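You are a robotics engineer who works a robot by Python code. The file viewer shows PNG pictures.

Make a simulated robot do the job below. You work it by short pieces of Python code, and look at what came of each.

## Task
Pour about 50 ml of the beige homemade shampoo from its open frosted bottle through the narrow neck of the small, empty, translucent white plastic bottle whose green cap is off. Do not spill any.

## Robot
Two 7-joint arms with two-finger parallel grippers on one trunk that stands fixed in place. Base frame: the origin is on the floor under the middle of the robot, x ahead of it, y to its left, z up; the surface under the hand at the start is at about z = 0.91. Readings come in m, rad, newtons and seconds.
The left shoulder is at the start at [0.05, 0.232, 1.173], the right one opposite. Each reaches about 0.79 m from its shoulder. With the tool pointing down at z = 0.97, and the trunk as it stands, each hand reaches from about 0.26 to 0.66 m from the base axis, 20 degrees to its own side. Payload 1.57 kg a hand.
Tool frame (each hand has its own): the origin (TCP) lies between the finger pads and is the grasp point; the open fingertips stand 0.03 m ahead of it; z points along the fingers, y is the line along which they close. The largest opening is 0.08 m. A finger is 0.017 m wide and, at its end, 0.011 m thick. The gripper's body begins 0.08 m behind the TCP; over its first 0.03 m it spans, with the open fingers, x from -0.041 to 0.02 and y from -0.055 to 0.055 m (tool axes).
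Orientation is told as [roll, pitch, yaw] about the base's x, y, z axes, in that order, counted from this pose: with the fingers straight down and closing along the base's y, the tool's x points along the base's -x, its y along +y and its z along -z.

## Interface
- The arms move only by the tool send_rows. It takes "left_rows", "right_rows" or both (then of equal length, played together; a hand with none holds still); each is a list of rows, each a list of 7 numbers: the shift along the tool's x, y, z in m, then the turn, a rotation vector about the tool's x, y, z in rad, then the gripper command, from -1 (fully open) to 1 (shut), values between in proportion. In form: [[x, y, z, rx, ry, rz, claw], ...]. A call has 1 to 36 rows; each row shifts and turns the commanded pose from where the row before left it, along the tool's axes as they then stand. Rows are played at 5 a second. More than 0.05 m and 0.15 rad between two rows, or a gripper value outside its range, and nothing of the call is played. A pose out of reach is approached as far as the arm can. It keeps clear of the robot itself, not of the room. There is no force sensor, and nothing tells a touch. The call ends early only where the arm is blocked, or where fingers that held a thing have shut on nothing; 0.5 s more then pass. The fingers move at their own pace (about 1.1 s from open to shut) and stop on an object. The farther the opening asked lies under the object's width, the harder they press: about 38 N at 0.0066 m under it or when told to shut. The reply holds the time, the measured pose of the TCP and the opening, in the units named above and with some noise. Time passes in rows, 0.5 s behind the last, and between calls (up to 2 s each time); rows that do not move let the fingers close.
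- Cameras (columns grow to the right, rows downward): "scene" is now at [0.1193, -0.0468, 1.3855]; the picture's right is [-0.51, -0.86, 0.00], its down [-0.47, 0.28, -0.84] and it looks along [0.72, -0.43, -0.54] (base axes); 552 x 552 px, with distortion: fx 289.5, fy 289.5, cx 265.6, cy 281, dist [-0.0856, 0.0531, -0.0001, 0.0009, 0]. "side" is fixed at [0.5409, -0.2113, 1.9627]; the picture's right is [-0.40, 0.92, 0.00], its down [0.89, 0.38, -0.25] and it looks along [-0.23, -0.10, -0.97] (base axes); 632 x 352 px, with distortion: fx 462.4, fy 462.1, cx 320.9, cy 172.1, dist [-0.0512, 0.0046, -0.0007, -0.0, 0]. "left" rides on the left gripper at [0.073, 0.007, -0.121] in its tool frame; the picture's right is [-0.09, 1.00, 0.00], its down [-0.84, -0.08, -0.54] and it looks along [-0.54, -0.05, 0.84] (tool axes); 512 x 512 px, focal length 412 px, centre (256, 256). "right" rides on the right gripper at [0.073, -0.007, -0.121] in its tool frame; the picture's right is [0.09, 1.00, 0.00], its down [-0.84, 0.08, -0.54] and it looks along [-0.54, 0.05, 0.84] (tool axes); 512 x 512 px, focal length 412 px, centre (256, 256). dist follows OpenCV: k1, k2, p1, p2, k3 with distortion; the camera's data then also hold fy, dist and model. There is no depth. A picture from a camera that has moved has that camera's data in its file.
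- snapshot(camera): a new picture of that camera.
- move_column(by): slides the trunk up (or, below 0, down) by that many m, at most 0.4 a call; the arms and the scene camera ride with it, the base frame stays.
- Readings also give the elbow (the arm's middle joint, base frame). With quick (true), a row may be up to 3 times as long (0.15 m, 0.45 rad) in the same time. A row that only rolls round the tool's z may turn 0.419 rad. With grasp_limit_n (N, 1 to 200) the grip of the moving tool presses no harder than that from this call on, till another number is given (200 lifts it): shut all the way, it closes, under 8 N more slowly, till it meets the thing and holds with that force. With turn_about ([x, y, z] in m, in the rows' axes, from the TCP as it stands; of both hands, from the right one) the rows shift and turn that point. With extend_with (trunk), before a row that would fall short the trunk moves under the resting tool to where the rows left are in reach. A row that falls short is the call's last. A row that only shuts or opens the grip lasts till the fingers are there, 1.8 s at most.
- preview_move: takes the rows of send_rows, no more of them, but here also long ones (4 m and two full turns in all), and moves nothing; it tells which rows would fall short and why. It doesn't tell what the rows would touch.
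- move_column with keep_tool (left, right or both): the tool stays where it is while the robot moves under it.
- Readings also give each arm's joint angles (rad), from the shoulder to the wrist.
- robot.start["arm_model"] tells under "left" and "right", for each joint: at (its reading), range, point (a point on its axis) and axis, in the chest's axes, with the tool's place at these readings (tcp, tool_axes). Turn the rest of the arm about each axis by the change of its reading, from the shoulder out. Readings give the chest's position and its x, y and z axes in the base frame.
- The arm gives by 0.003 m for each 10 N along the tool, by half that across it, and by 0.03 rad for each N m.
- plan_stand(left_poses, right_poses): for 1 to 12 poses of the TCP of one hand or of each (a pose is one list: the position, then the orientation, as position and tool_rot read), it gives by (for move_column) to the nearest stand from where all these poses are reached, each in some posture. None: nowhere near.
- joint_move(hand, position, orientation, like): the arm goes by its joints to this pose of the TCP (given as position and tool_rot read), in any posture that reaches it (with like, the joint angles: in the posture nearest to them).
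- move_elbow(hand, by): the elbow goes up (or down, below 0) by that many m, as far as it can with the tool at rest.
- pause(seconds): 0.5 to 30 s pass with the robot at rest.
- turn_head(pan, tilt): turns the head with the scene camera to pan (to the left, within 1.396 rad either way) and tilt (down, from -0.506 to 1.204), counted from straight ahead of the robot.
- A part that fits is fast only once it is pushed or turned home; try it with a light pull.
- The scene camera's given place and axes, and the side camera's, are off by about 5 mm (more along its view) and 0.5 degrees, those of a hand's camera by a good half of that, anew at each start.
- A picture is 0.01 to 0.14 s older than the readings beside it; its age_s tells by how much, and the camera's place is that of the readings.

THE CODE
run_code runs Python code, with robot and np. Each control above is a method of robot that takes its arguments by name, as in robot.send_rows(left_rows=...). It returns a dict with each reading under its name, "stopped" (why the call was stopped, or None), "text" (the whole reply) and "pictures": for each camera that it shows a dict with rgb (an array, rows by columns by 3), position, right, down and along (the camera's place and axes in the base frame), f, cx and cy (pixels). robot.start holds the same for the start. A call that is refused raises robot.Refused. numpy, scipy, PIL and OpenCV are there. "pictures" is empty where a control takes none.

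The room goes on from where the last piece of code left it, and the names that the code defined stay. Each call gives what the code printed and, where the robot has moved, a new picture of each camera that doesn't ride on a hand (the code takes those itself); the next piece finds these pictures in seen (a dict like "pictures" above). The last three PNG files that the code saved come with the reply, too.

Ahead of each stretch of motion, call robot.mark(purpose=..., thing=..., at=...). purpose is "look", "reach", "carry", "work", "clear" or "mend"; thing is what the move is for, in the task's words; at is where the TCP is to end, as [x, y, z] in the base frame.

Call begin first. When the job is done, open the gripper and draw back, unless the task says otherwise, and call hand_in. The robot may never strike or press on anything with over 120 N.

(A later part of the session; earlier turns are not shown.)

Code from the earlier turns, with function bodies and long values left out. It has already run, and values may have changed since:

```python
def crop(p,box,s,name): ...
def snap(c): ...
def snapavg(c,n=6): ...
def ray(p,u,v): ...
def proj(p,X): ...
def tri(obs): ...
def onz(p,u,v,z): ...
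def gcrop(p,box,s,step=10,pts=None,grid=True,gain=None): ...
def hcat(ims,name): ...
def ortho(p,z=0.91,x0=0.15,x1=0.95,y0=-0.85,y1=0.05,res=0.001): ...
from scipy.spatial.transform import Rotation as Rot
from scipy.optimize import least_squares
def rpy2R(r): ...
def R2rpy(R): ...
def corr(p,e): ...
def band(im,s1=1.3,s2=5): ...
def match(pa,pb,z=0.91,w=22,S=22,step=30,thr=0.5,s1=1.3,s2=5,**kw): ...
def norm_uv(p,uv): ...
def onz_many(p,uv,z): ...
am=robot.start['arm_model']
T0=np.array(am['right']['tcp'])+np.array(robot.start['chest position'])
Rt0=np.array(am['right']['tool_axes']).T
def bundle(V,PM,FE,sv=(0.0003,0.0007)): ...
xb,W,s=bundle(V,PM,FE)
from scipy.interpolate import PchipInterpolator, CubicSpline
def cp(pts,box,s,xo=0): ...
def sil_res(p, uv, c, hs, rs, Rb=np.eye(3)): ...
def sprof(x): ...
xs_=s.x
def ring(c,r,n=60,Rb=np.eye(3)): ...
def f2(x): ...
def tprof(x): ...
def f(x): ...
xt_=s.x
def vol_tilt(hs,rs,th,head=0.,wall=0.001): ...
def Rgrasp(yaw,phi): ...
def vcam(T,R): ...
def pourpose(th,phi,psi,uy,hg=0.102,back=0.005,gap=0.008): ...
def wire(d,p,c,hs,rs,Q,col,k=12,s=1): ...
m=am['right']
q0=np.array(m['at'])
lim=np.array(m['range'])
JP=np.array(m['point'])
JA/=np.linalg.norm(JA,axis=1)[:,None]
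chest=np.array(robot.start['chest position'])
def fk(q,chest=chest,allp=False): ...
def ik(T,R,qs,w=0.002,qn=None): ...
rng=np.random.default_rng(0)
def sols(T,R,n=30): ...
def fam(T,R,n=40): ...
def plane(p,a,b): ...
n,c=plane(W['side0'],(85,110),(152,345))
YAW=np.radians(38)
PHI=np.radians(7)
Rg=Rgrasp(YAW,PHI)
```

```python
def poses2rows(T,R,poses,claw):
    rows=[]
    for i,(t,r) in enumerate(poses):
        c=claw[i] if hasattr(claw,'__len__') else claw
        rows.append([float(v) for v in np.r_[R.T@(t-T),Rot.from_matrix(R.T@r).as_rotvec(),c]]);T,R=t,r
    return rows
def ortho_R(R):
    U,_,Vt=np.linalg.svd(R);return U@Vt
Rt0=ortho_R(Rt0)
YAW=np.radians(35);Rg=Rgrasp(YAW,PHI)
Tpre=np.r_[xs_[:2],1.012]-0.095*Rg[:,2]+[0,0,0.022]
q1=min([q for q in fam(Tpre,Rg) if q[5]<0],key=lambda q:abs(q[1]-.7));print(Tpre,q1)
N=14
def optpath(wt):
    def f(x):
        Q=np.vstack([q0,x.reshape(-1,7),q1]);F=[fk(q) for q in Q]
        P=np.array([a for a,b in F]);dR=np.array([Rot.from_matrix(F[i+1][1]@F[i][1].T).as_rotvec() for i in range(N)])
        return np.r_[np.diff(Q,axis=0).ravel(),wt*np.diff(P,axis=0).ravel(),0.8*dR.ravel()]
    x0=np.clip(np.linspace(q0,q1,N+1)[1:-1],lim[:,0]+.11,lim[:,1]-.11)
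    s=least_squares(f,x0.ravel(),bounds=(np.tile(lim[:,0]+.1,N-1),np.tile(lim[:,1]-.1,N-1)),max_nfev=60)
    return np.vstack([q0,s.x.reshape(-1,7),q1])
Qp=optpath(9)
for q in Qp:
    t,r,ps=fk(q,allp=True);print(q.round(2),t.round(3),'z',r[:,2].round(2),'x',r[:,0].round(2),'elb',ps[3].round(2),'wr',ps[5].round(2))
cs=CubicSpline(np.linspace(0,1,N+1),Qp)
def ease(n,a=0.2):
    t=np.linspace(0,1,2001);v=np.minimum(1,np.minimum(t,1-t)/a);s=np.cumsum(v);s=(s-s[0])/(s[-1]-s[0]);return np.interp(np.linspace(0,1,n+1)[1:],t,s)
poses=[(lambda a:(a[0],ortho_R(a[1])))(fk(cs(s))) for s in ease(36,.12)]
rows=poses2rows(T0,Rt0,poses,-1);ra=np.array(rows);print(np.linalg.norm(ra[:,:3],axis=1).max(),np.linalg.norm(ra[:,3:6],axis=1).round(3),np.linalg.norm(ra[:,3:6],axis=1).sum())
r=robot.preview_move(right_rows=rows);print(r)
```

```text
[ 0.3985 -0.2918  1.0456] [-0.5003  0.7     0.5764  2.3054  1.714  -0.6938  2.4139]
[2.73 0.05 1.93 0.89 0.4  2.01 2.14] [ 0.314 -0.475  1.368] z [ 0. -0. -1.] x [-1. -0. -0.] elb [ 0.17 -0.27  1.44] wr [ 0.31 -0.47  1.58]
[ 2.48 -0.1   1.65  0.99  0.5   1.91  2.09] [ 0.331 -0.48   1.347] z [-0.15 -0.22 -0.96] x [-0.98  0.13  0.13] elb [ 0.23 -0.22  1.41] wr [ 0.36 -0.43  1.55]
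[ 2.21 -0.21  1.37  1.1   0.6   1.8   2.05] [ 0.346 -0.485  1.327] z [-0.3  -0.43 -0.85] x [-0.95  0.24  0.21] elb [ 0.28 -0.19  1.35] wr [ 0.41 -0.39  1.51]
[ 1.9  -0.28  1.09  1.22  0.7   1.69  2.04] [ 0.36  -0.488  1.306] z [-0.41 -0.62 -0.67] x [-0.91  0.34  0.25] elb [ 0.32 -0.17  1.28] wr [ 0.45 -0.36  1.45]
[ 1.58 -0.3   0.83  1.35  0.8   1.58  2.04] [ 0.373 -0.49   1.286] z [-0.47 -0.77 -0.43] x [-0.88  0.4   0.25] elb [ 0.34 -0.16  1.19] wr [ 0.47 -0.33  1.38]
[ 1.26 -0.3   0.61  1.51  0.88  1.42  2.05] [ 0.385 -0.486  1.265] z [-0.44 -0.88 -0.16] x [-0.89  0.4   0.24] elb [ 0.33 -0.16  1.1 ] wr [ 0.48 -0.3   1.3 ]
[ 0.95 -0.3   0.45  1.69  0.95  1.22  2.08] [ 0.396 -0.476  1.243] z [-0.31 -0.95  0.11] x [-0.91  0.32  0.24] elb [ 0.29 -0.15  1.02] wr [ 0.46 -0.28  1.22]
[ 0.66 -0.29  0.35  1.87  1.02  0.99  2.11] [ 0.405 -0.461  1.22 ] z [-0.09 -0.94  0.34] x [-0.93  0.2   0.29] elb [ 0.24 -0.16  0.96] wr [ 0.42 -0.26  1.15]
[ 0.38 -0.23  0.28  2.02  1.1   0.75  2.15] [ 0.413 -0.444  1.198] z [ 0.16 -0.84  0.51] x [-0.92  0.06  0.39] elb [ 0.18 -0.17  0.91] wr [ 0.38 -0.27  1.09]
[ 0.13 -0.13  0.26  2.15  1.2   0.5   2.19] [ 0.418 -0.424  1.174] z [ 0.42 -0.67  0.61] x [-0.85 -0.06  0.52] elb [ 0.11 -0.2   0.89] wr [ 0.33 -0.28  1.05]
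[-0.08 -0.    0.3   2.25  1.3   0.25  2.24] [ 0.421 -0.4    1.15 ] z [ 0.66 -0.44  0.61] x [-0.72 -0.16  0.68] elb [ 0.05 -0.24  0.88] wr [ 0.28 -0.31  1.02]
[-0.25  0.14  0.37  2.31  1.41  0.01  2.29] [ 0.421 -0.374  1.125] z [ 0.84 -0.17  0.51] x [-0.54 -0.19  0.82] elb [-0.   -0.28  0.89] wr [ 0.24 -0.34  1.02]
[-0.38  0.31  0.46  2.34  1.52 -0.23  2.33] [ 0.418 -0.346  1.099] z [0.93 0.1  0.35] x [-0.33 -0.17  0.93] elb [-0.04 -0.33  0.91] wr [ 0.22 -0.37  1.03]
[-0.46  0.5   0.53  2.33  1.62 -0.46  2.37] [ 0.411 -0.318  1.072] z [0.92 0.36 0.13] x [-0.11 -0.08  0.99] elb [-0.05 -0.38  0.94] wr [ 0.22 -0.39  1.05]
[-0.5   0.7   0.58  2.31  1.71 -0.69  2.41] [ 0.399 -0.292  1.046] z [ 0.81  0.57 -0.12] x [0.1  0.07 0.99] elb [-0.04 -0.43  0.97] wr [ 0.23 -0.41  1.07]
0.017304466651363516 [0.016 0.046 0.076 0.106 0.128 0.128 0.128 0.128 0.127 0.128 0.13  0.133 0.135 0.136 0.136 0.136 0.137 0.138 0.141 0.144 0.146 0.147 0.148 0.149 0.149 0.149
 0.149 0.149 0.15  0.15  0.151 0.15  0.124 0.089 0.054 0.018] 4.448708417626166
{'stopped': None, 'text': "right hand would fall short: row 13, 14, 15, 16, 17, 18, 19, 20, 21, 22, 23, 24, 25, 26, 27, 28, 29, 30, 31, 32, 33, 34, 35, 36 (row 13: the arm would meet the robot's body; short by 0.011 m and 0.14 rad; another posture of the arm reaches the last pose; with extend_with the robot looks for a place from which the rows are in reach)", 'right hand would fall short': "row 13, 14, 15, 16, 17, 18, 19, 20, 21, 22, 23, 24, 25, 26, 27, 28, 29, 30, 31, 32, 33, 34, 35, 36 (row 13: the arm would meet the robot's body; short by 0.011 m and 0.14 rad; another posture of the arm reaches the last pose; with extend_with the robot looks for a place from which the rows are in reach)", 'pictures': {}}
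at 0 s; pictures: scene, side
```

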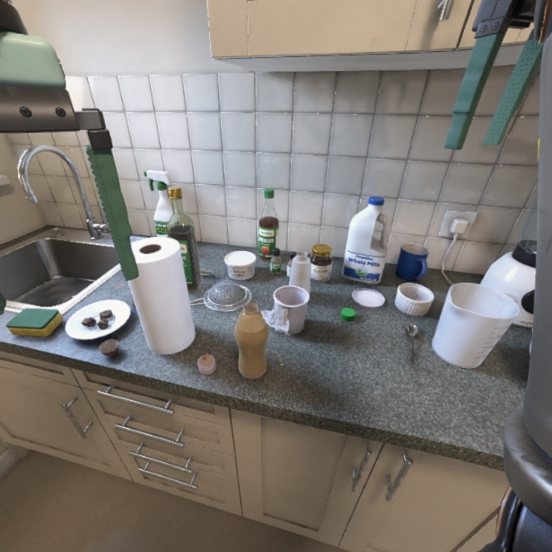

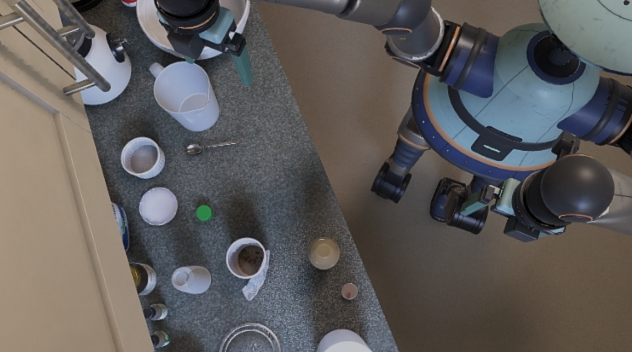

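```python
def jac(q):
    t,r=fk(q);J=np.zeros((6,7))
    for i in range(7):
        d=np.zeros(7);d[i]=1e-5;t2,r2=fk(q+d);dr=r2@r.T
        J[:,i]=np.r_[t2-t,0.5*np.array([dr[2,1]-dr[1,2],dr[0,2]-dr[2,0],dr[1,0]-dr[0,1]])]/1e-5
    return t,r,J
def track(q,poses,k=0.0):
    out=[];mid=lim.mean(1);q=q.copy()
    for T,R in poses:
        for it in range(6):
            t,r,J=jac(q);e=np.r_[T-t,Rot.from_matrix(R@r.T).as_rotvec()]
            Wt=np.diag([1,1,1,.3,.3,.3]);Jw=Wt@J;Ji=Jw.T@np.linalg.inv(Jw@Jw.T+1e-4*np.eye(6))
            dq=Ji@(Wt@e)+(np.eye(7)-Ji@Jw)@(k*(mid-q))*(it<3)
            q=np.clip(q+np.clip(dq,-.2,.2),lim[:,0],lim[:,1])
        out.append((q.copy(),np.linalg.norm(e)))
    return out
def slerp_path(Ta,Ra,Tb,Rb,n,long=False,via=None,a=0.15):
    rv=Rot.from_matrix(Rb@Ra.T).as_rotvec()
    if long: rv=rv-2*np.pi*rv/np.linalg.norm(rv)
    via=(Ta+Tb)/2 if via is None else via
    return [((1-s)**2*Ta+2*s*(1-s)*via+s*s*Tb,Rot.from_rotvec(rv*s).as_matrix()@Ra) for s in ease(n,a)]
for long in (False,True):
    poses=slerp_path(T0,Rt0,Tpre,Rg,30,long)
    print(long,robot.preview_move(right_rows=poses2rows(T0,Rt0,poses,-1))['text'])
    for k in (0,0.03):
      for (q,e),(T,R) in list(zip(track(q0,poses,k),poses))[2::3]: print('  ',k,q.round(2),round(e,3),fk(q,allp=True)[2][3].round(2),R[:,2].round(2))
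```

```text
False right hand would fall short: row 16, 17, 18, 19, 20, 21, 22, 23, 24, 25, 26, 28 (row 16: joint 6, 7 at its end (1 is at the shoulder); short by 0.006 m and 0.052 rad; another posture of the arm reaches the last pose; with extend_with the robot looks for a place from which the rows are in reach)
   0 [2.72 0.07 1.96 0.92 0.42 2.01 2.23] 0.027 [ 0.18 -0.27  1.44] [-0.02  0.07 -1.  ]
   0 [2.72 0.1  2.05 1.02 0.46 2.01 2.5 ] 0.052 [ 0.18 -0.28  1.44] [-0.04  0.26 -0.96]
   0 [2.73 0.14 2.14 1.17 0.55 2.01 2.77] 0.018 [ 0.18 -0.29  1.43] [-0.02  0.46 -0.89]
   0 [2.7  0.16 2.14 1.35 0.71 1.97 2.95] 0.0 [ 0.18 -0.3   1.43] [ 0.05  0.63 -0.78]
   0 [2.59 0.13 2.06 1.55 0.94 1.97 3.  ] 0.035 [ 0.21 -0.29  1.42] [ 0.17  0.75 -0.64]
   0 [2.42 0.08 1.99 1.75 1.21 2.01 3.  ] 0.076 [ 0.25 -0.28  1.39] [ 0.31  0.81 -0.5 ]
   0 [2.32 0.08 2.04 1.95 1.42 2.01 3.  ] 0.154 [ 0.27 -0.27  1.37] [ 0.48  0.8  -0.36]
   0 [2.28 0.12 2.18 2.13 1.62 1.95 3.  ] 0.223 [ 0.28 -0.28  1.35] [ 0.64  0.74 -0.23]
   0 [2.39 0.36 2.44 2.27 1.73 1.65 3.  ] 0.201 [ 0.25 -0.35  1.36] [ 0.77  0.62 -0.15]
   0 [2.5  0.58 2.56 2.31 1.73 1.41 3.  ] 0.134 [ 0.21 -0.4   1.36] [ 0.81  0.57 -0.12]
   0.03 [2.61 0.04 1.73 0.91 0.6  2.01 2.12] 0.092 [ 0.2  -0.26  1.43] [-0.02  0.07 -1.  ]
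   0.03 [2.59 0.06 1.81 1.01 0.64 2.01 2.37] 0.141 [ 0.21 -0.27  1.42] [-0.04  0.26 -0.96]
   0.03 [2.61 0.08 1.94 1.16 0.69 2.01 2.65] 0.112 [ 0.2  -0.28  1.42] [-0.02  0.46 -0.89]
   0.03 [2.59 0.1  1.99 1.35 0.82 2.01 2.85] 0.064 [ 0.21 -0.28  1.42] [ 0.05  0.63 -0.78]
   0.03 [2.53 0.1  2.   1.55 1.   2.01 2.99] 0.03 [ 0.22 -0.28  1.41] [ 0.17  0.75 -0.64]
   0.03 [2.42 0.08 1.98 1.75 1.21 2.01 3.  ] 0.076 [ 0.25 -0.27  1.39] [ 0.31  0.81 -0.5 ]
   0.03 [2.32 0.08 2.04 1.95 1.42 2.01 3.  ] 0.154 [ 0.27 -0.27  1.37] [ 0.48  0.8  -0.36]
   0.03 [2.33 0.15 2.21 2.13 1.59 1.89 3.  ] 0.22 [ 0.27 -0.29  1.36] [ 0.64  0.74 -0.23]
   0.03 [2.48 0.46 2.47 2.27 1.67 1.52 3.  ] 0.182 [ 0.22 -0.37  1.37] [ 0.77  0.62 -0.15]
   0.03 [2.64 0.74 2.57 2.31 1.66 1.22 3.  ] 0.108 [ 0.17 -0.44  1.35] [ 0.81  0.57 -0.12]
True right hand would fall short: row 8, 9, 10, 11, 12, 13, 14, 15, 16, 17, 18, 19, 20, 21, 22, 23, 24, 25, 26, 27, 28 (row 8: joint 1, 2 at its end (1 is at the shoulder); short by 0.01 m and 0.087 rad; another posture of the arm reaches the last pose; with extend_with the robot looks for a place from which the rows are in reach)
   0 [ 2.76 -0.07  1.95  1.09  0.38  1.84  2.02] 0.0 [ 0.17 -0.23  1.44] [ 0.04 -0.09 -1.  ]
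   0 [ 2.86 -0.34  2.03  1.53  0.39  1.41  1.73] 0.0 [ 0.14 -0.15  1.44] [ 0.17 -0.31 -0.94]
   0 [ 2.97 -0.4   2.25  1.95  0.42  0.93  1.46] 0.163 [ 0.11 -0.13  1.44] [ 0.37 -0.47 -0.8 ]
   0 [ 2.97 -0.4   2.45  2.37  0.64  0.51  0.99] 0.469 [ 0.11 -0.13  1.44] [ 0.59 -0.52 -0.63]
   0 [ 2.97 -0.17  2.57  2.51  0.52 -0.23  0.57] 0.54 [ 0.12 -0.2   1.46] [ 0.78 -0.45 -0.43]
   0 [ 2.97 -0.36  2.52  2.51 -0.48 -0.99  1.46] 0.225 [ 0.11 -0.14  1.45] [ 0.93 -0.27 -0.26]
   0 [ 2.65 -0.09  2.39  2.51 -0.64 -1.63  0.99] 0.264 [ 0.2  -0.22  1.43] [ 0.99 -0.03 -0.13]
   0 [ 2.28  0.05  2.36  2.51 -0.85 -1.99  0.61] 0.055 [ 0.28 -0.26  1.35] [ 0.96  0.25 -0.08]
   0 [ 2.15  0.11  2.39  2.37 -1.07 -2.01  0.27] 0.006 [ 0.3  -0.28  1.32] [ 0.86  0.49 -0.1 ]
   0 [ 2.11  0.1   2.39  2.31 -1.12 -2.01  0.18] 0.0 [ 0.31 -0.28  1.31] [ 0.81  0.57 -0.12]
   0.03 [ 2.58 -0.1   1.62  1.09  0.64  1.93  1.85] 0.0 [ 0.21 -0.22  1.42] [ 0.04 -0.09 -1.  ]
   0.03 [ 2.42 -0.4   1.42  1.53  0.85  1.66  1.39] 0.0 [ 0.23 -0.14  1.38] [ 0.17 -0.31 -0.94]
   0.03 [ 2.03 -0.4   1.01  1.97  1.25  1.61  0.84] 0.217 [ 0.29 -0.13  1.31] [ 0.37 -0.47 -0.8 ]
   0.03 [ 1.51 -0.4   0.53  2.3   1.75  1.92  0.44] 0.04 [ 0.33 -0.13  1.17] [ 0.59 -0.52 -0.63]
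   0.03 [ 1.23 -0.4   0.5   2.51  2.19  1.99  0.19] 0.07 [ 0.31 -0.13  1.1 ] [ 0.78 -0.45 -0.43]
   0.03 [ 0.94 -0.4   0.71  2.51  2.86  2.    0.01] 0.254 [ 0.28 -0.13  1.02] [ 0.93 -0.27 -0.26]
   0.03 [ 1.59 -0.4   1.68  2.51  2.86  2.01 -1.1 ] 0.223 [ 0.33 -0.14  1.18] [ 0.99 -0.03 -0.13]
   0.03 [ 1.96 -0.21  2.17  2.51  2.6   2.01 -2.15] 0.254 [ 0.32 -0.19  1.27] [ 0.96  0.25 -0.08]
   0.03 [ 2.15  0.11  2.39  2.37  2.08  2.01 -2.87] 0.005 [ 0.3  -0.28  1.32] [ 0.86  0.49 -0.1 ]
   0.03 [ 2.14  0.13  2.41  2.31  1.99  1.97 -2.98] 0.0 [ 0.3  -0.29  1.32] [ 0.81  0.57 -0.12]
at 0 s; pictures: scene, side
```

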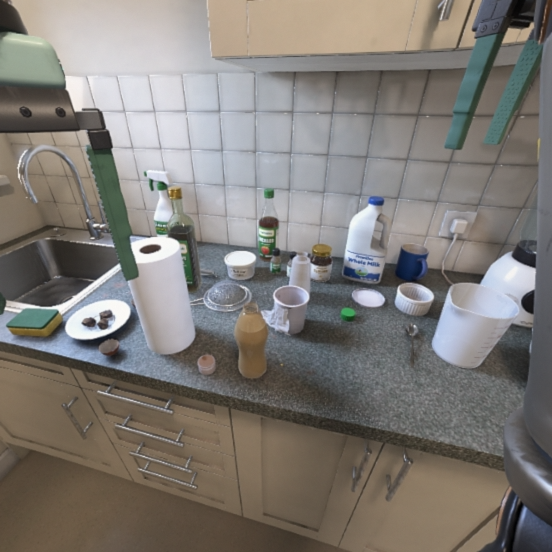

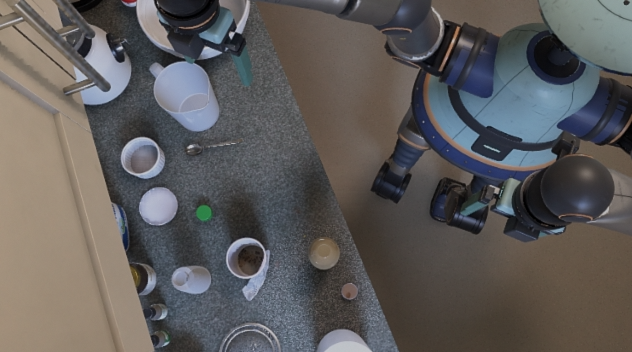

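```python
def rodr(a,t):
    K=np.array([[0,-a[2],a[1]],[a[2],0,-a[0]],[-a[1],a[0],0]]);return np.eye(3)+np.sin(t)[:,None,None]*K+(1-np.cos(t))[:,None,None]*(K@K)
TA=ortho_R(np.array(m['tool_axes']).T)
def fkv(Q):
    n=len(Q);R=np.tile(np.eye(3),(n,1,1));t=np.zeros((n,3));ps=[]
    for i in range(7):
        ps.append(R@JP[i]+t+chest);Ri=rodr(JA[i],Q[:,i]-q0[i]);t=t+np.einsum('nij,nj->ni',R,JP[i]-Ri@JP[i]);R=R@Ri
    return R@np.array(m['tcp'])+t+chest,R@TA,np.stack(ps,1)
def dev(P):
    u=P[-1]-P[0];l=np.linalg.norm(u);u=u/l;e=P-P[0];return np.linalg.norm(e-np.clip(e@u,0,l)[:,None]*u,axis=1).max()
def segcost(qa,qb,n=16):
    P,R,ps=fkv(np.linspace(qa,qb,n));Ln=np.linalg.norm(np.diff(P,axis=0),axis=1).sum()
    rot=np.arccos(np.clip((np.einsum('nij,nij->n',R[1:],R[:-1])-1)/2,-1,1)).sum()
    pen=np.maximum(0,ps[:,3,1]+0.25).sum()+np.maximum(0,1.13-P[:,2])[P[:,1]<-0.5].sum()+np.maximum(0,1.16-ps[:,5,2])@np.clip((-0.47-ps[:,5,1])/0.05,0,1)
    for X in (P,ps[:,5]): pen+=np.maximum(0,0.13-np.hypot(np.maximum(0,(1.017-X[:,0]+X[:,1])/1.414),np.maximum(0,1.45-X[:,2]))).sum()
    pen+=3*max(0,dev(P)-0.14)
    return Ln,rot,np.linalg.norm(qb-qa),pen,dev(P)
from scipy.optimize import minimize
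def show(qa,qb,n=7):
    Q=np.linspace(qa,qb,n);P,R,ps=fkv(Q)
    for i in range(n): print('  ',Q[i].round(2),P[i].round(3),'z',R[i,:,2].round(2),'x',R[i,:,0].round(2),'elb',ps[i,3].round(2),'wr',ps[i,5].round(2))
q1b=q1.copy();q1b[4]-=np.pi;q1b[5]*=-1;q1b[6]-=np.pi
print(segcost(q0,q1b));show(q0,q1b,9)
res=[]
for k in range(14):
    def c(q):
        a=np.array(segcost(q0,q))+np.array(segcost(q,q1));return a[0]+0.08*a[1]+0.03*a[2]+2*a[3]
    s=minimize(c,np.clip((q0+q1)/2+rng.normal(0,.8,7),lim[:,0]+.1,lim[:,1]-.1),bounds=list(zip(lim[:,0]+.1,lim[:,1]-.1)),method='L-BFGS-B');res.append((s.fun,s.x))
res.sort(key=lambda a:a[0])
for f_,q in res: print(round(f_,3),q.round(2),np.round(segcost(q0,q),2),np.round(segcost(q,q1),2))
show(q0,res[0][1]);show(res[0][1],q1)
```

```text
(np.float64(1.0233439764406722), np.float64(5.182582819483953), np.float64(5.289605414548142), np.float64(0.45432369326246175), np.float64(0.2573109760422319))
   [2.73 0.05 1.93 0.89 0.4  2.01 2.14] [ 0.314 -0.475  1.368] z [ 0. -0. -1.] x [-1. -0. -0.] elb [ 0.17 -0.27  1.44] wr [ 0.31 -0.47  1.58]
   [2.33 0.14 1.76 1.07 0.18 1.85 1.78] [ 0.263 -0.557  1.247] z [-0.57 -0.05 -0.82] x [-0.82 -0.04  0.57] elb [ 0.26 -0.29  1.37] wr [ 0.38 -0.55  1.42]
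   [ 1.92  0.22  1.59  1.25 -0.05  1.68  1.42] [ 0.165 -0.597  1.22 ] z [-0.95  0.   -0.3 ] x [-0.3  -0.16  0.94] elb [ 0.32 -0.32  1.27] wr [ 0.37 -0.6   1.28]
   [ 1.52  0.3   1.42  1.42 -0.28  1.52  1.06] [ 0.111 -0.593  1.278] z [-0.93  0.13  0.35] x [ 0.28 -0.4   0.87] elb [ 0.33 -0.34  1.16] wr [ 0.31 -0.62  1.2 ]
   [ 1.12  0.38  1.25  1.6  -0.51  1.35  0.7 ] [ 0.146 -0.556  1.353] z [-0.5   0.28  0.82] x [ 0.49 -0.69  0.54] elb [ 0.29 -0.36  1.06] wr [ 0.25 -0.62  1.18]
   [ 0.71  0.46  1.08  1.78 -0.74  1.19  0.35] [ 0.248 -0.5    1.372] z [0.09 0.41 0.91] x [ 0.28 -0.88  0.37] elb [ 0.22 -0.38  0.99] wr [ 0.23 -0.59  1.18]
   [ 0.31  0.54  0.92  1.95 -0.97  1.02 -0.01] [ 0.357 -0.435  1.31 ] z [0.57 0.49 0.66] x [ 0.03 -0.81  0.58] elb [ 0.14 -0.4   0.94] wr [ 0.24 -0.54  1.17]
   [-0.1   0.62  0.75  2.13 -1.2   0.86 -0.37] [ 0.416 -0.365  1.185] z [0.81 0.53 0.26] x [ 0.01 -0.44  0.9 ] elb [ 0.04 -0.42  0.94] wr [ 0.25 -0.48  1.13]
   [-0.5   0.7   0.58  2.31 -1.43  0.69 -0.73] [ 0.399 -0.292  1.046] z [ 0.81  0.57 -0.12] x [0.1  0.07 0.99] elb [-0.04 -0.43  0.97] wr [ 0.23 -0.41  1.07]
1.322 [1.59 0.04 0.24 1.29 1.46 1.91 1.58] [0.2  1.26 2.4  0.   0.08] [0.57 3.35 3.67 0.   0.13]
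1.322 [1.6  0.04 0.25 1.28 1.45 1.91 1.58] [0.2  1.25 2.38 0.   0.08] [0.57 3.36 3.68 0.   0.13]
1.322 [1.59 0.04 0.23 1.29 1.46 1.91 1.57] [0.2  1.26 2.41 0.   0.08] [0.57 3.34 3.67 0.   0.13]
1.323 [1.62 0.04 0.28 1.26 1.4  1.91 1.54] [0.19 1.2  2.33 0.   0.08] [0.58 3.4  3.71 0.   0.13]
1.326 [1.66 0.04 0.33 1.2  1.39 1.91 1.8 ] [0.18 1.19 2.21 0.   0.07] [0.6  3.45 3.69 0.   0.14]
1.328 [1.64 0.04 0.3  1.2  1.39 1.91 1.9 ] [0.18 1.26 2.23 0.   0.07] [0.59 3.41 3.67 0.   0.14]
1.59 [ 0.82  0.05 -0.11  2.41  1.52  1.66  0.47] [0.38 2.22 3.78 0.05 0.14] [0.46 3.07 3.47 0.   0.12]
1.632 [ 1.95 -0.01  0.91  1.28  1.26  1.57  2.2 ] [0.17 0.98 1.65 0.03 0.04] [0.76 3.93 3.61 0.04 0.14]
1.648 [-0.5   0.06 -0.1   2.37  1.09  1.39  2.64] [0.5  3.73 4.22 0.11 0.14] [0.27 2.09 2.38 0.   0.07]
1.706 [ 2.17 -0.01  1.18  1.28  0.85  1.48  1.88] [0.17 0.69 1.26 0.   0.03] [0.85 4.12 3.84 0.07 0.14]
1.762 [ 0.65  0.    0.96  2.13 -0.13 -0.4   2.81] [0.51 3.07 3.65 0.12 0.14] [0.44 1.93 2.37 0.   0.08]
1.8 [ 1.61 -0.01  1.47  2.23  0.32 -1.48  2.31] [0.49 2.72 3.93 0.09 0.14] [0.53 2.21 2.88 0.   0.09]
1.806 [ 0.78 -0.01  1.09  2.16  0.29 -0.63  1.78] [0.53 3.06 3.64 0.12 0.14] [0.45 2.08 2.2  0.   0.08]
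3.183 [ 1.07  2.47 -2.07  2.41  0.77  1.91  2.63] [0.99 6.3  5.23 0.37 0.25] [0.53 1.61 4.51 0.   0.14]
   [2.73 0.05 1.93 0.89 0.4  2.01 2.14] [ 0.314 -0.475  1.368] z [ 0. -0. -1.] x [-1. -0. -0.] elb [ 0.17 -0.27  1.44] wr [ 0.31 -0.47  1.58]
   [2.54 0.05 1.65 0.96 0.58 1.99 2.04] [ 0.312 -0.503  1.334] z [-0.07 -0.02 -1.  ] x [-0.99  0.11  0.07] elb [ 0.22 -0.27  1.41] wr [ 0.33 -0.5   1.54]
   [2.35 0.05 1.37 1.02 0.76 1.98 1.95] [ 0.305 -0.525  1.317] z [-0.12 -0.1  -0.99] x [-0.97  0.2   0.1 ] elb [ 0.26 -0.27  1.38] wr [ 0.33 -0.5   1.52]
   [2.16 0.05 1.08 1.09 0.93 1.96 1.86] [ 0.304 -0.538  1.316] z [-0.17 -0.24 -0.95] x [-0.96  0.26  0.11] elb [ 0.29 -0.26  1.34] wr [ 0.34 -0.49  1.52]
   [1.97 0.05 0.8  1.16 1.11 1.94 1.76] [ 0.314 -0.54   1.329] z [-0.22 -0.44 -0.87] x [-0.96  0.26  0.12] elb [ 0.31 -0.26  1.3 ] wr [ 0.36 -0.45  1.51]
   [1.78 0.04 0.52 1.22 1.29 1.92 1.67] [ 0.341 -0.526  1.346] z [-0.25 -0.65 -0.72] x [-0.97  0.19  0.16] elb [ 0.33 -0.26  1.25] wr [ 0.39 -0.39  1.5 ]
   [1.59 0.04 0.24 1.29 1.46 1.91 1.58] [ 0.389 -0.492  1.356] z [-0.21 -0.84 -0.51] x [-0.96  0.08  0.27] elb [ 0.34 -0.25  1.2 ] wr [ 0.43 -0.32  1.46]
   [1.59 0.04 0.24 1.29 1.46 1.91 1.58] [ 0.389 -0.492  1.356] z [-0.21 -0.84 -0.51] x [-0.96  0.08  0.27] elb [ 0.34 -0.25  1.2 ] wr [ 0.43 -0.32  1.46]
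   [1.24 0.15 0.29 1.46 1.5  1.47 1.72] [ 0.401 -0.573  1.317] z [-0.25 -0.96 -0.11] x [-0.93  0.21  0.3 ] elb [ 0.33 -0.28  1.1 ] wr [ 0.45 -0.37  1.34]
   [0.89 0.26 0.35 1.63 1.55 1.04 1.86] [ 0.407 -0.608  1.303] z [-0.12 -0.94  0.33] x [-0.92  0.24  0.33] elb [ 0.28 -0.32  1.01] wr [ 0.43 -0.41  1.23]
   [0.55 0.37 0.41 1.8  1.59 0.61 2.  ] [ 0.426 -0.586  1.295] z [ 0.19 -0.72  0.67] x [-0.89  0.16  0.43] elb [ 0.21 -0.35  0.95] wr [ 0.39 -0.44  1.16]
   [0.2  0.48 0.46 1.97 1.63 0.17 2.13] [ 0.456 -0.511  1.259] z [ 0.61 -0.33  0.72] x [-0.76  0.03  0.65] elb [ 0.12 -0.38  0.93] wr [ 0.33 -0.44  1.11]
   [-0.15  0.59  0.52  2.14  1.67 -0.26  2.27] [ 0.462 -0.401  1.169] z [0.9  0.15 0.42] x [-0.42 -0.03  0.91] elb [ 0.03 -0.41  0.93] wr [ 0.27 -0.43  1.08]
   [-0.5   0.7   0.58  2.31  1.71 -0.69  2.41] [ 0.399 -0.292  1.046] z [ 0.81  0.57 -0.12] x [0.1  0.07 0.99] elb [-0.04 -0.43  0.97] wr [ 0.23 -0.41  1.07]
at 0 s; pictures: none, as the robot has not moved
```

```python
qv=res[0][1]
def optpath(wt,wr,ey,Qi,q1=q1):
    def f(x):
        Q=np.vstack([q0,x.reshape(-1,7),q1]);P,R,ps=fkv(Q)
        dR=Rot.from_matrix(R[1:]@R[:-1].transpose(0,2,1)).as_rotvec()
        return np.r_[np.diff(Q,axis=0).ravel(),wt*np.diff(P,axis=0).ravel(),wr*dR.ravel(),30*np.maximum(0,ps[:,3,1]-ey)]
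    s=least_squares(f,np.clip(Qi[1:-1],lim[:,0]+.11,lim[:,1]-.11).ravel(),bounds=(np.tile(lim[:,0]+.1,N-1),np.tile(lim[:,1]-.1,N-1)),max_nfev=100)
    return np.vstack([q0,s.x.reshape(-1,7),q1])
Qi=np.vstack([np.linspace(q0,qv,6),np.linspace(qv,q1,10)[1:]])
cands={}
for wt,wr,ey in [(9,1,-0.25),(5,1,-0.25),(5,1,-0.28),(3,1,-0.27)]:
    Q=optpath(wt,wr,ey,Qi);P,R,ps=fkv(Q);cands[wt,wr,ey]=Q
    poses=list(zip(P[1:],R[1:]));rows=poses2rows(T0,Rt0,poses,-1);ra=np.array(rows)
    print(wt,wr,ey,'len',np.linalg.norm(ra[:,:3],axis=1).sum(),np.linalg.norm(ra[:,3:6],axis=1).sum())
    for i in range(0,N+1,2): print('  ',Q[i].round(2),P[i].round(3),'z',R[i,:,2].round(2),'elb',ps[i,3].round(2),'wr',ps[i,5].round(2))
    print(robot.preview_move(right_rows=rows+[[0,0,0,0,0,0.25,-1]]*20)['text'])
```

```text
9 1 -0.25 len 0.48507709945345917 4.5233658447630125
   [2.73 0.05 1.93 0.89 0.4  2.01 2.14] [ 0.314 -0.475  1.368] z [ 0. -0. -1.] elb [ 0.17 -0.27  1.44] wr [ 0.31 -0.47  1.58]
   [ 2.19 -0.01  1.27  0.93  0.74  1.91  2.01] [ 0.343 -0.526  1.324] z [-0.28 -0.35 -0.89] elb [ 0.29 -0.25  1.35] wr [ 0.4  -0.45  1.51]
   [1.56 0.01 0.63 1.15 1.07 1.79 1.95] [ 0.367 -0.541  1.283] z [-0.54 -0.68 -0.5 ] elb [ 0.34 -0.25  1.19] wr [ 0.48 -0.4   1.39]
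   [0.92 0.04 0.27 1.58 1.23 1.46 1.98] [ 0.392 -0.52   1.241] z [-0.38 -0.92  0.1 ] elb [ 0.3  -0.25  1.01] wr [ 0.47 -0.33  1.22]
   [0.36 0.05 0.19 1.97 1.33 0.97 2.06] [ 0.411 -0.476  1.195] z [ 0.11 -0.85  0.52] elb [ 0.17 -0.25  0.91] wr [ 0.39 -0.3   1.09]
   [-0.11  0.17  0.26  2.21  1.45  0.41  2.18] [ 0.421 -0.42   1.148] z [ 0.65 -0.46  0.61] elb [ 0.04 -0.29  0.88] wr [ 0.29 -0.32  1.02]
   [-0.41  0.39  0.45  2.32  1.59 -0.14  2.3 ] [ 0.419 -0.356  1.098] z [0.93 0.09 0.35] elb [-0.04 -0.35  0.92] wr [ 0.22 -0.37  1.02]
   [-0.5   0.7   0.58  2.31  1.71 -0.69  2.41] [ 0.399 -0.292  1.046] z [ 0.81  0.57 -0.12] elb [-0.04 -0.43  0.97] wr [ 0.23 -0.41  1.07]
right hand would fall short: row 6, 7, 8, 9, 10, 11, 12, 13, 14, 15, 16, 17, 18, 19, 20, 21, 22, 23, 24, 25, 26, 27, 28, 29, 30, 31, 32 (row 6: the arm would meet the robot's body; short by 0.024 m and 0.279 rad; another posture of the arm reaches the last pose; with extend_with the robot looks for a place from which the rows are in reach)
5 1 -0.25 len 0.6811858893407825 4.234086472425656
   [2.73 0.05 1.93 0.89 0.4  2.01 2.14] [ 0.314 -0.475  1.368] z [ 0. -0. -1.] elb [ 0.17 -0.27  1.44] wr [ 0.31 -0.47  1.58]
   [ 2.27 -0.01  1.48  0.92  0.65  1.68  2.04] [ 0.374 -0.557  1.318] z [-0.17 -0.46 -0.87] elb [ 0.27 -0.25  1.36] wr [ 0.41 -0.46  1.5 ]
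   [ 1.75 -0.    1.06  1.02  0.94  1.33  2.04] [ 0.422 -0.625  1.274] z [-0.28 -0.82 -0.49] elb [ 0.34 -0.25  1.24] wr [ 0.48 -0.45  1.38]
   [1.17 0.01 0.73 1.3  1.17 0.93 2.1 ] [ 0.461 -0.638  1.233] z [-0.14 -0.99  0.06] elb [ 0.33 -0.25  1.07] wr [ 0.49 -0.43  1.22]
   [0.62 0.04 0.57 1.66 1.33 0.49 2.18] [ 0.48  -0.585  1.189] z [ 0.27 -0.85  0.46] elb [ 0.23 -0.25  0.94] wr [ 0.42 -0.41  1.09]
   [0.13 0.18 0.51 1.94 1.47 0.06 2.27] [ 0.477 -0.502  1.144] z [ 0.71 -0.43  0.55] elb [ 0.11 -0.3   0.89] wr [ 0.33 -0.41  1.03]
   [-0.25  0.41  0.54  2.15  1.6  -0.34  2.35] [ 0.451 -0.399  1.097] z [0.95 0.1  0.31] elb [ 0.   -0.36  0.91] wr [ 0.25 -0.42  1.03]
   [-0.5   0.7   0.58  2.31  1.71 -0.69  2.41] [ 0.399 -0.292  1.046] z [ 0.81  0.57 -0.12] elb [-0.04 -0.43  0.97] wr [ 0.23 -0.41  1.07]
right hand would fall short: row 9, 21, 22, 23, 24, 25, 26, 27, 28, 29, 30, 31, 32, 33 (row 9: the arm would meet the robot's body; short by 0.035 m and 0.244 rad; another posture of the arm reaches the last pose; with extend_with the robot looks for a place from which the rows are in reach)
5 1 -0.28 len 0.7275231461606047 4.249393803965732
   [2.73 0.05 1.93 0.89 0.4  2.01 2.14] [ 0.314 -0.475  1.368] z [ 0. -0. -1.] elb [ 0.17 -0.27  1.44] wr [ 0.31 -0.47  1.58]
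   [2.28 0.09 1.48 0.82 0.67 1.71 2.04] [ 0.369 -0.58   1.313] z [-0.16 -0.42 -0.89] elb [ 0.27 -0.28  1.36] wr [ 0.4  -0.49  1.5 ]
   [1.76 0.1  1.05 0.92 0.97 1.35 2.04] [ 0.416 -0.653  1.269] z [-0.3  -0.8  -0.51] elb [ 0.33 -0.28  1.24] wr [ 0.48 -0.48  1.38]
   [1.18 0.11 0.71 1.21 1.22 0.96 2.11] [ 0.455 -0.668  1.23 ] z [-0.17 -0.98  0.05] elb [ 0.32 -0.28  1.08] wr [ 0.49 -0.46  1.22]
   [0.62 0.12 0.56 1.6  1.37 0.52 2.19] [ 0.478 -0.612  1.188] z [ 0.25 -0.85  0.46] elb [ 0.23 -0.28  0.95] wr [ 0.42 -0.43  1.09]
   [0.13 0.24 0.52 1.91 1.5  0.08 2.27] [ 0.477 -0.52   1.144] z [ 0.71 -0.44  0.55] elb [ 0.1  -0.31  0.89] wr [ 0.33 -0.43  1.03]
   [-0.25  0.44  0.54  2.14  1.61 -0.32  2.35] [ 0.453 -0.408  1.097] z [0.95 0.09 0.3 ] elb [ 0.   -0.37  0.92] wr [ 0.25 -0.43  1.03]
   [-0.5   0.7   0.58  2.31  1.71 -0.69  2.41] [ 0.399 -0.292  1.046] z [ 0.81  0.57 -0.12] elb [-0.04 -0.43  0.97] wr [ 0.23 -0.41  1.07]
right hand would fall short: row 14, 15, 16, 17, 21, 22, 23, 24, 25, 26, 27, 28, 29, 30, 31, 32, 33 (row 14: joint 1, 7 at its end (1 is at the shoulder); short by 0.067 m and 0.332 rad; another posture of the arm reaches the last pose; with extend_with the robot looks for a place from which the rows are in reach)
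3 1 -0.27 len 0.8196613767019962 4.04006906436892
   [2.73 0.05 1.93 0.89 0.4  2.01 2.14] [ 0.314 -0.475  1.368] z [ 0. -0. -1.] elb [ 0.17 -0.27  1.44] wr [ 0.31 -0.47  1.58]
   [2.29 0.06 1.63 0.88 0.62 1.55 2.05] [ 0.401 -0.584  1.295] z [-0.08 -0.46 -0.88] elb [ 0.27 -0.27  1.37] wr [ 0.42 -0.49  1.48]
   [1.82 0.06 1.33 0.93 0.87 1.09 2.05] [ 0.465 -0.668  1.234] z [-0.1  -0.84 -0.53] elb [ 0.33 -0.27  1.25] wr [ 0.49 -0.49  1.34]
   [1.31 0.07 1.04 1.1  1.1  0.63 2.13] [ 0.507 -0.699  1.185] z [ 0.06 -1.   -0.04] elb [ 0.34 -0.27  1.11] wr [ 0.5  -0.49  1.19]
   [0.78 0.09 0.8  1.39 1.29 0.21 2.22] [ 0.525 -0.656  1.144] z [ 0.41 -0.85  0.34] elb [ 0.26 -0.27  0.98] wr [ 0.44 -0.48  1.07]
   [ 0.28  0.22  0.64  1.7   1.45 -0.15  2.31] [ 0.512 -0.563  1.113] z [ 0.78 -0.44  0.45] elb [ 0.14 -0.31  0.9 ] wr [ 0.35 -0.47  1.02]
   [-0.15  0.43  0.58  2.01  1.6  -0.45  2.37] [ 0.472 -0.434  1.084] z [0.96 0.1  0.25] elb [ 0.03 -0.37  0.91] wr [ 0.27 -0.45  1.03]
   [-0.5   0.7   0.58  2.31  1.71 -0.69  2.41] [ 0.399 -0.292  1.046] z [ 0.81  0.57 -0.12] elb [-0.04 -0.43  0.97] wr [ 0.23 -0.41  1.07]
right hand would fall short: row 13, 14, 15, 16, 17, 21, 22, 23, 24, 25, 26, 27, 28, 29, 30, 31, 32, 33 (row 13: joint 1, 7 at its end (1 is at the shoulder); short by 0.026 m and 0.105 rad; another posture of the arm reaches the last pose; with extend_with the robot looks for a place from which the rows are in reach)
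at 0 s; pictures: scene, side
```

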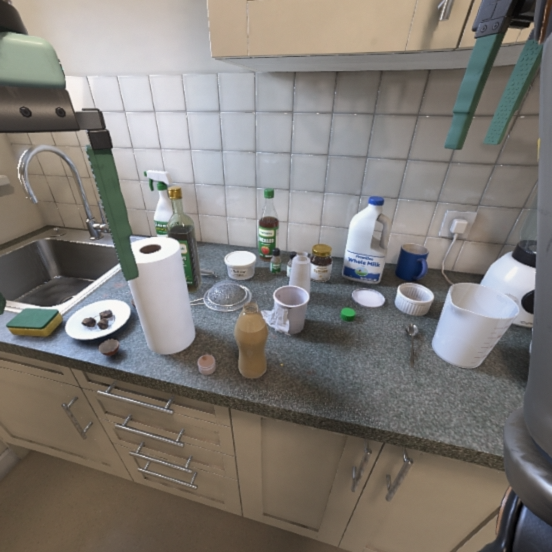

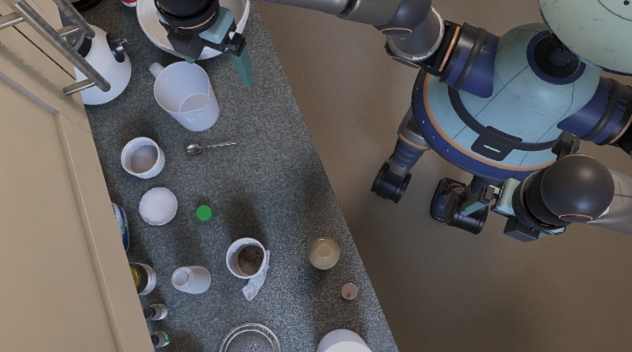

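```python
res2=[]
lo=lim[:,0]+.12;hi=lim[:,1]-.12
hi2=hi.copy();hi2[0]=0.8;hi2[5]=-0.25;hi2[2]=1.0
for k in range(16):
    def c(q):
        a=np.array(segcost(q0,q));b=np.array(segcost(q,q1));t,r=fk(q)
        return a[0]+0.08*a[1]+0.03*a[2]+2*a[3]+np.linalg.norm(t-Tpre)+0.08*np.linalg.norm(Rot.from_matrix(r@Rg.T).as_rotvec())+0.06*b[2]
    s=minimize(c,np.clip(q1+rng.normal(0,.8,7),lo,hi2),bounds=list(zip(lo,hi2)),method='L-BFGS-B');res2.append((s.fun,s.x))
res2.sort(key=lambda a:a[0])
for f_,q in res2: print(round(f_,3),q.round(2),np.round(segcost(q0,q),2),np.round(segcost(q,q1),2),fk(q)[0])
show(q0,res2[0][1],11);show(res2[0][1],q1)
```

```text
1.773 [ 0.72 -0.01  1.    2.16 -0.12 -0.64  2.58] [0.5  3.08 3.74 0.12 0.14] [0.44 1.95 2.36 0.   0.08] [ 0.3451 -0.6423  1.2087]
1.774 [ 0.51 -0.    1.    2.38 -0.32 -0.83  2.88] [0.51 3.15 4.15 0.1  0.13] [0.46 2.05 2.46 0.   0.11] [ 0.2689 -0.6248  1.1792]
1.775 [ 0.57 -0.01  1.    2.29 -0.13 -0.74  2.86] [0.52 3.13 3.98 0.11 0.14] [0.44 1.91 2.33 0.   0.09] [ 0.314  -0.6272  1.1912]
1.777 [ 0.72 -0.01  1.    2.15 -0.28 -0.41  2.8 ] [0.47 2.99 3.65 0.12 0.11] [0.47 2.08 2.52 0.   0.09] [ 0.3065 -0.644   1.2393]
1.778 [ 0.71 -0.    1.    2.26 -0.08 -0.72  2.54] [0.52 3.08 3.84 0.11 0.14] [0.45 1.97 2.32 0.   0.09] [ 0.3207 -0.6275  1.2256]
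1.78 [ 0.72 -0.01  1.    2.16 -0.09 -0.63  2.28] [0.51 3.13 3.71 0.12 0.14] [0.44 2.02 2.34 0.   0.08] [ 0.3438 -0.6397  1.2157]
1.812 [ 0.68 -0.01  0.98  2.14  0.1  -0.31  2.  ] [0.52 3.04 3.49 0.12 0.14] [0.45 2.19 2.24 0.   0.08] [ 0.3266 -0.6238  1.2586]
1.823 [ 0.49 -0.    0.96  2.31 -0.11 -0.39  2.09] [0.54 3.21 3.74 0.11 0.14] [0.44 2.28 2.27 0.   0.09] [ 0.288  -0.5982  1.2505]
1.827 [ 0.58 -0.    0.74  1.55  2.74 -0.25  1.51] [0.54 2.35 4.18 0.19 0.14] [0.37 1.88 2.08 0.06 0.07] [ 0.5271 -0.5594  1.1568]
1.853 [ 0.72 -0.01  0.83  1.53  2.28 -0.25  1.97] [0.53 2.39 3.79 0.21 0.14] [0.39 1.93 1.83 0.24 0.05] [ 0.5287 -0.5789  1.1923]
1.856 [ 0.77 -0.01  0.84  1.48  2.14 -0.25  1.91] [0.52 2.38 3.68 0.21 0.14] [0.4  1.87 1.87 0.33 0.06] [ 0.5477 -0.5807  1.1906]
1.861 [ 0.58 -0.    0.77  1.49  2.72 -0.39  1.45] [0.54 2.4  4.23 0.21 0.14] [0.36 1.8  2.1  0.2  0.06] [ 0.5255 -0.5583  1.146 ]
1.88 [ 0.55 -0.01  0.79  1.58  2.48 -0.25  2.14] [0.54 2.39 3.99 0.22 0.14] [0.37 2.05 1.75 0.14 0.06] [ 0.5152 -0.57    1.1412]
2.421 [ 0.24 -0.03  0.59  1.96  0.15 -0.25  2.4 ] [0.68 3.65 3.79 0.44 0.23] [0.25 1.39 1.96 0.05 0.01] [ 0.4998 -0.5     1.0946]
2.521 [ 0.27  0.01  0.57  1.9   0.19 -0.25  1.79] [0.7  3.75 3.77 0.42 0.23] [0.26 1.7  2.03 0.09 0.02] [ 0.5184 -0.5     1.0937]
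2.645 [ 0.32 -0.03  0.63  1.75  0.71 -0.25  2.21] [0.68 3.41 3.66 0.49 0.23] [0.28 1.18 1.67 0.24 0.04] [ 0.5474 -0.5     1.049 ]
   [2.73 0.05 1.93 0.89 0.4  2.01 2.14] [ 0.314 -0.475  1.368] z [ 0. -0. -1.] x [-1. -0. -0.] elb [ 0.17 -0.27  1.44] wr [ 0.31 -0.47  1.58]
   [2.53 0.05 1.84 1.02 0.35 1.74 2.18] [ 0.327 -0.539  1.3  ] z [-0.17 -0.19 -0.97] x [-0.97  0.18  0.14] elb [ 0.22 -0.27  1.41] wr [ 0.36 -0.5   1.5 ]
   [2.33 0.04 1.74 1.15 0.3  1.48 2.22] [ 0.311 -0.599  1.248] z [-0.36 -0.38 -0.85] x [-0.92  0.32  0.24] elb [ 0.27 -0.27  1.37] wr [ 0.39 -0.52  1.43]
   [2.13 0.04 1.65 1.27 0.25 1.21 2.27] [ 0.281 -0.649  1.222] z [-0.52 -0.55 -0.65] x [-0.85  0.42  0.32] elb [ 0.3  -0.26  1.33] wr [ 0.39 -0.53  1.36]
   [1.92 0.03 1.56 1.4  0.2  0.95 2.31] [ 0.252 -0.686  1.219] z [-0.61 -0.69 -0.39] x [-0.79  0.48  0.39] elb [ 0.33 -0.26  1.28] wr [ 0.38 -0.54  1.3 ]
   [1.72 0.02 1.47 1.52 0.14 0.68 2.36] [ 0.235 -0.71   1.233] z [-0.6  -0.79 -0.1 ] x [-0.73  0.5   0.47] elb [ 0.34 -0.26  1.22] wr [ 0.36 -0.54  1.25]
   [1.52 0.02 1.37 1.65 0.09 0.42 2.4 ] [ 0.237 -0.719  1.254] z [-0.49 -0.86  0.16] x [-0.67  0.48  0.56] elb [ 0.34 -0.26  1.16] wr [ 0.34 -0.54  1.22]
   [1.32 0.01 1.28 1.78 0.04 0.15 2.45] [ 0.256 -0.714  1.268] z [-0.29 -0.89  0.35] x [-0.59  0.45  0.67] elb [ 0.34 -0.26  1.11] wr [ 0.32 -0.53  1.2 ]
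   [ 1.12  0.01  1.19  1.9  -0.01 -0.11  2.49] [ 0.286 -0.699  1.268] z [-0.04 -0.9   0.43] x [-0.47  0.4   0.79] elb [ 0.32 -0.25  1.05] wr [ 0.3  -0.51  1.18]
   [ 0.92 -0.    1.09  2.03 -0.07 -0.38  2.53] [ 0.319 -0.674  1.248] z [ 0.2 -0.9  0.4] x [-0.3   0.33  0.89] elb [ 0.29 -0.25  1.  ] wr [ 0.28 -0.49  1.16]
   [ 0.72 -0.01  1.    2.16 -0.12 -0.64  2.58] [ 0.345 -0.642  1.209] z [ 0.4  -0.88  0.27] x [-0.1   0.25  0.96] elb [ 0.25 -0.25  0.96] wr [ 0.26 -0.46  1.15]
   [ 0.72 -0.01  1.    2.16 -0.12 -0.64  2.58] [ 0.345 -0.642  1.209] z [ 0.4  -0.88  0.27] x [-0.1   0.25  0.96] elb [ 0.25 -0.25  0.96] wr [ 0.26 -0.46  1.15]
   [ 0.51  0.11  0.93  2.18  0.19 -0.65  2.55] [ 0.369 -0.613  1.224] z [ 0.57 -0.73  0.38] x [-0.14  0.37  0.92] elb [ 0.2  -0.28  0.93] wr [ 0.25 -0.46  1.14]
   [ 0.31  0.23  0.86  2.21  0.49 -0.66  2.52] [ 0.4   -0.566  1.223] z [ 0.76 -0.51  0.41] x [-0.19  0.42  0.89] elb [ 0.15 -0.31  0.91] wr [ 0.24 -0.46  1.14]
   [ 0.11  0.35  0.79  2.23  0.8  -0.67  2.5 ] [ 0.428 -0.503  1.199] z [ 0.91 -0.25  0.34] x [-0.22  0.41  0.89] elb [ 0.09 -0.35  0.9 ] wr [ 0.24 -0.45  1.13]
   [-0.09  0.46  0.72  2.26  1.1  -0.68  2.47] [ 0.442 -0.432  1.156] z [0.98 0.04 0.2 ] x [-0.2   0.34  0.92] elb [ 0.04 -0.38  0.92] wr [ 0.24 -0.44  1.11]
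   [-0.3   0.58  0.65  2.28  1.41 -0.69  2.44] [ 0.433 -0.359  1.1  ] z [0.95 0.32 0.02] x [-0.1   0.21  0.97] elb [-0.01 -0.41  0.94] wr [ 0.23 -0.43  1.1 ]
   [-0.5   0.7   0.58  2.31  1.71 -0.69  2.41] [ 0.399 -0.292  1.046] z [ 0.81  0.57 -0.12] x [0.1  0.07 0.99] elb [-0.04 -0.43  0.97] wr [ 0.23 -0.41  1.07]
at 0 s; pictures: none, as the robot has not moved
```

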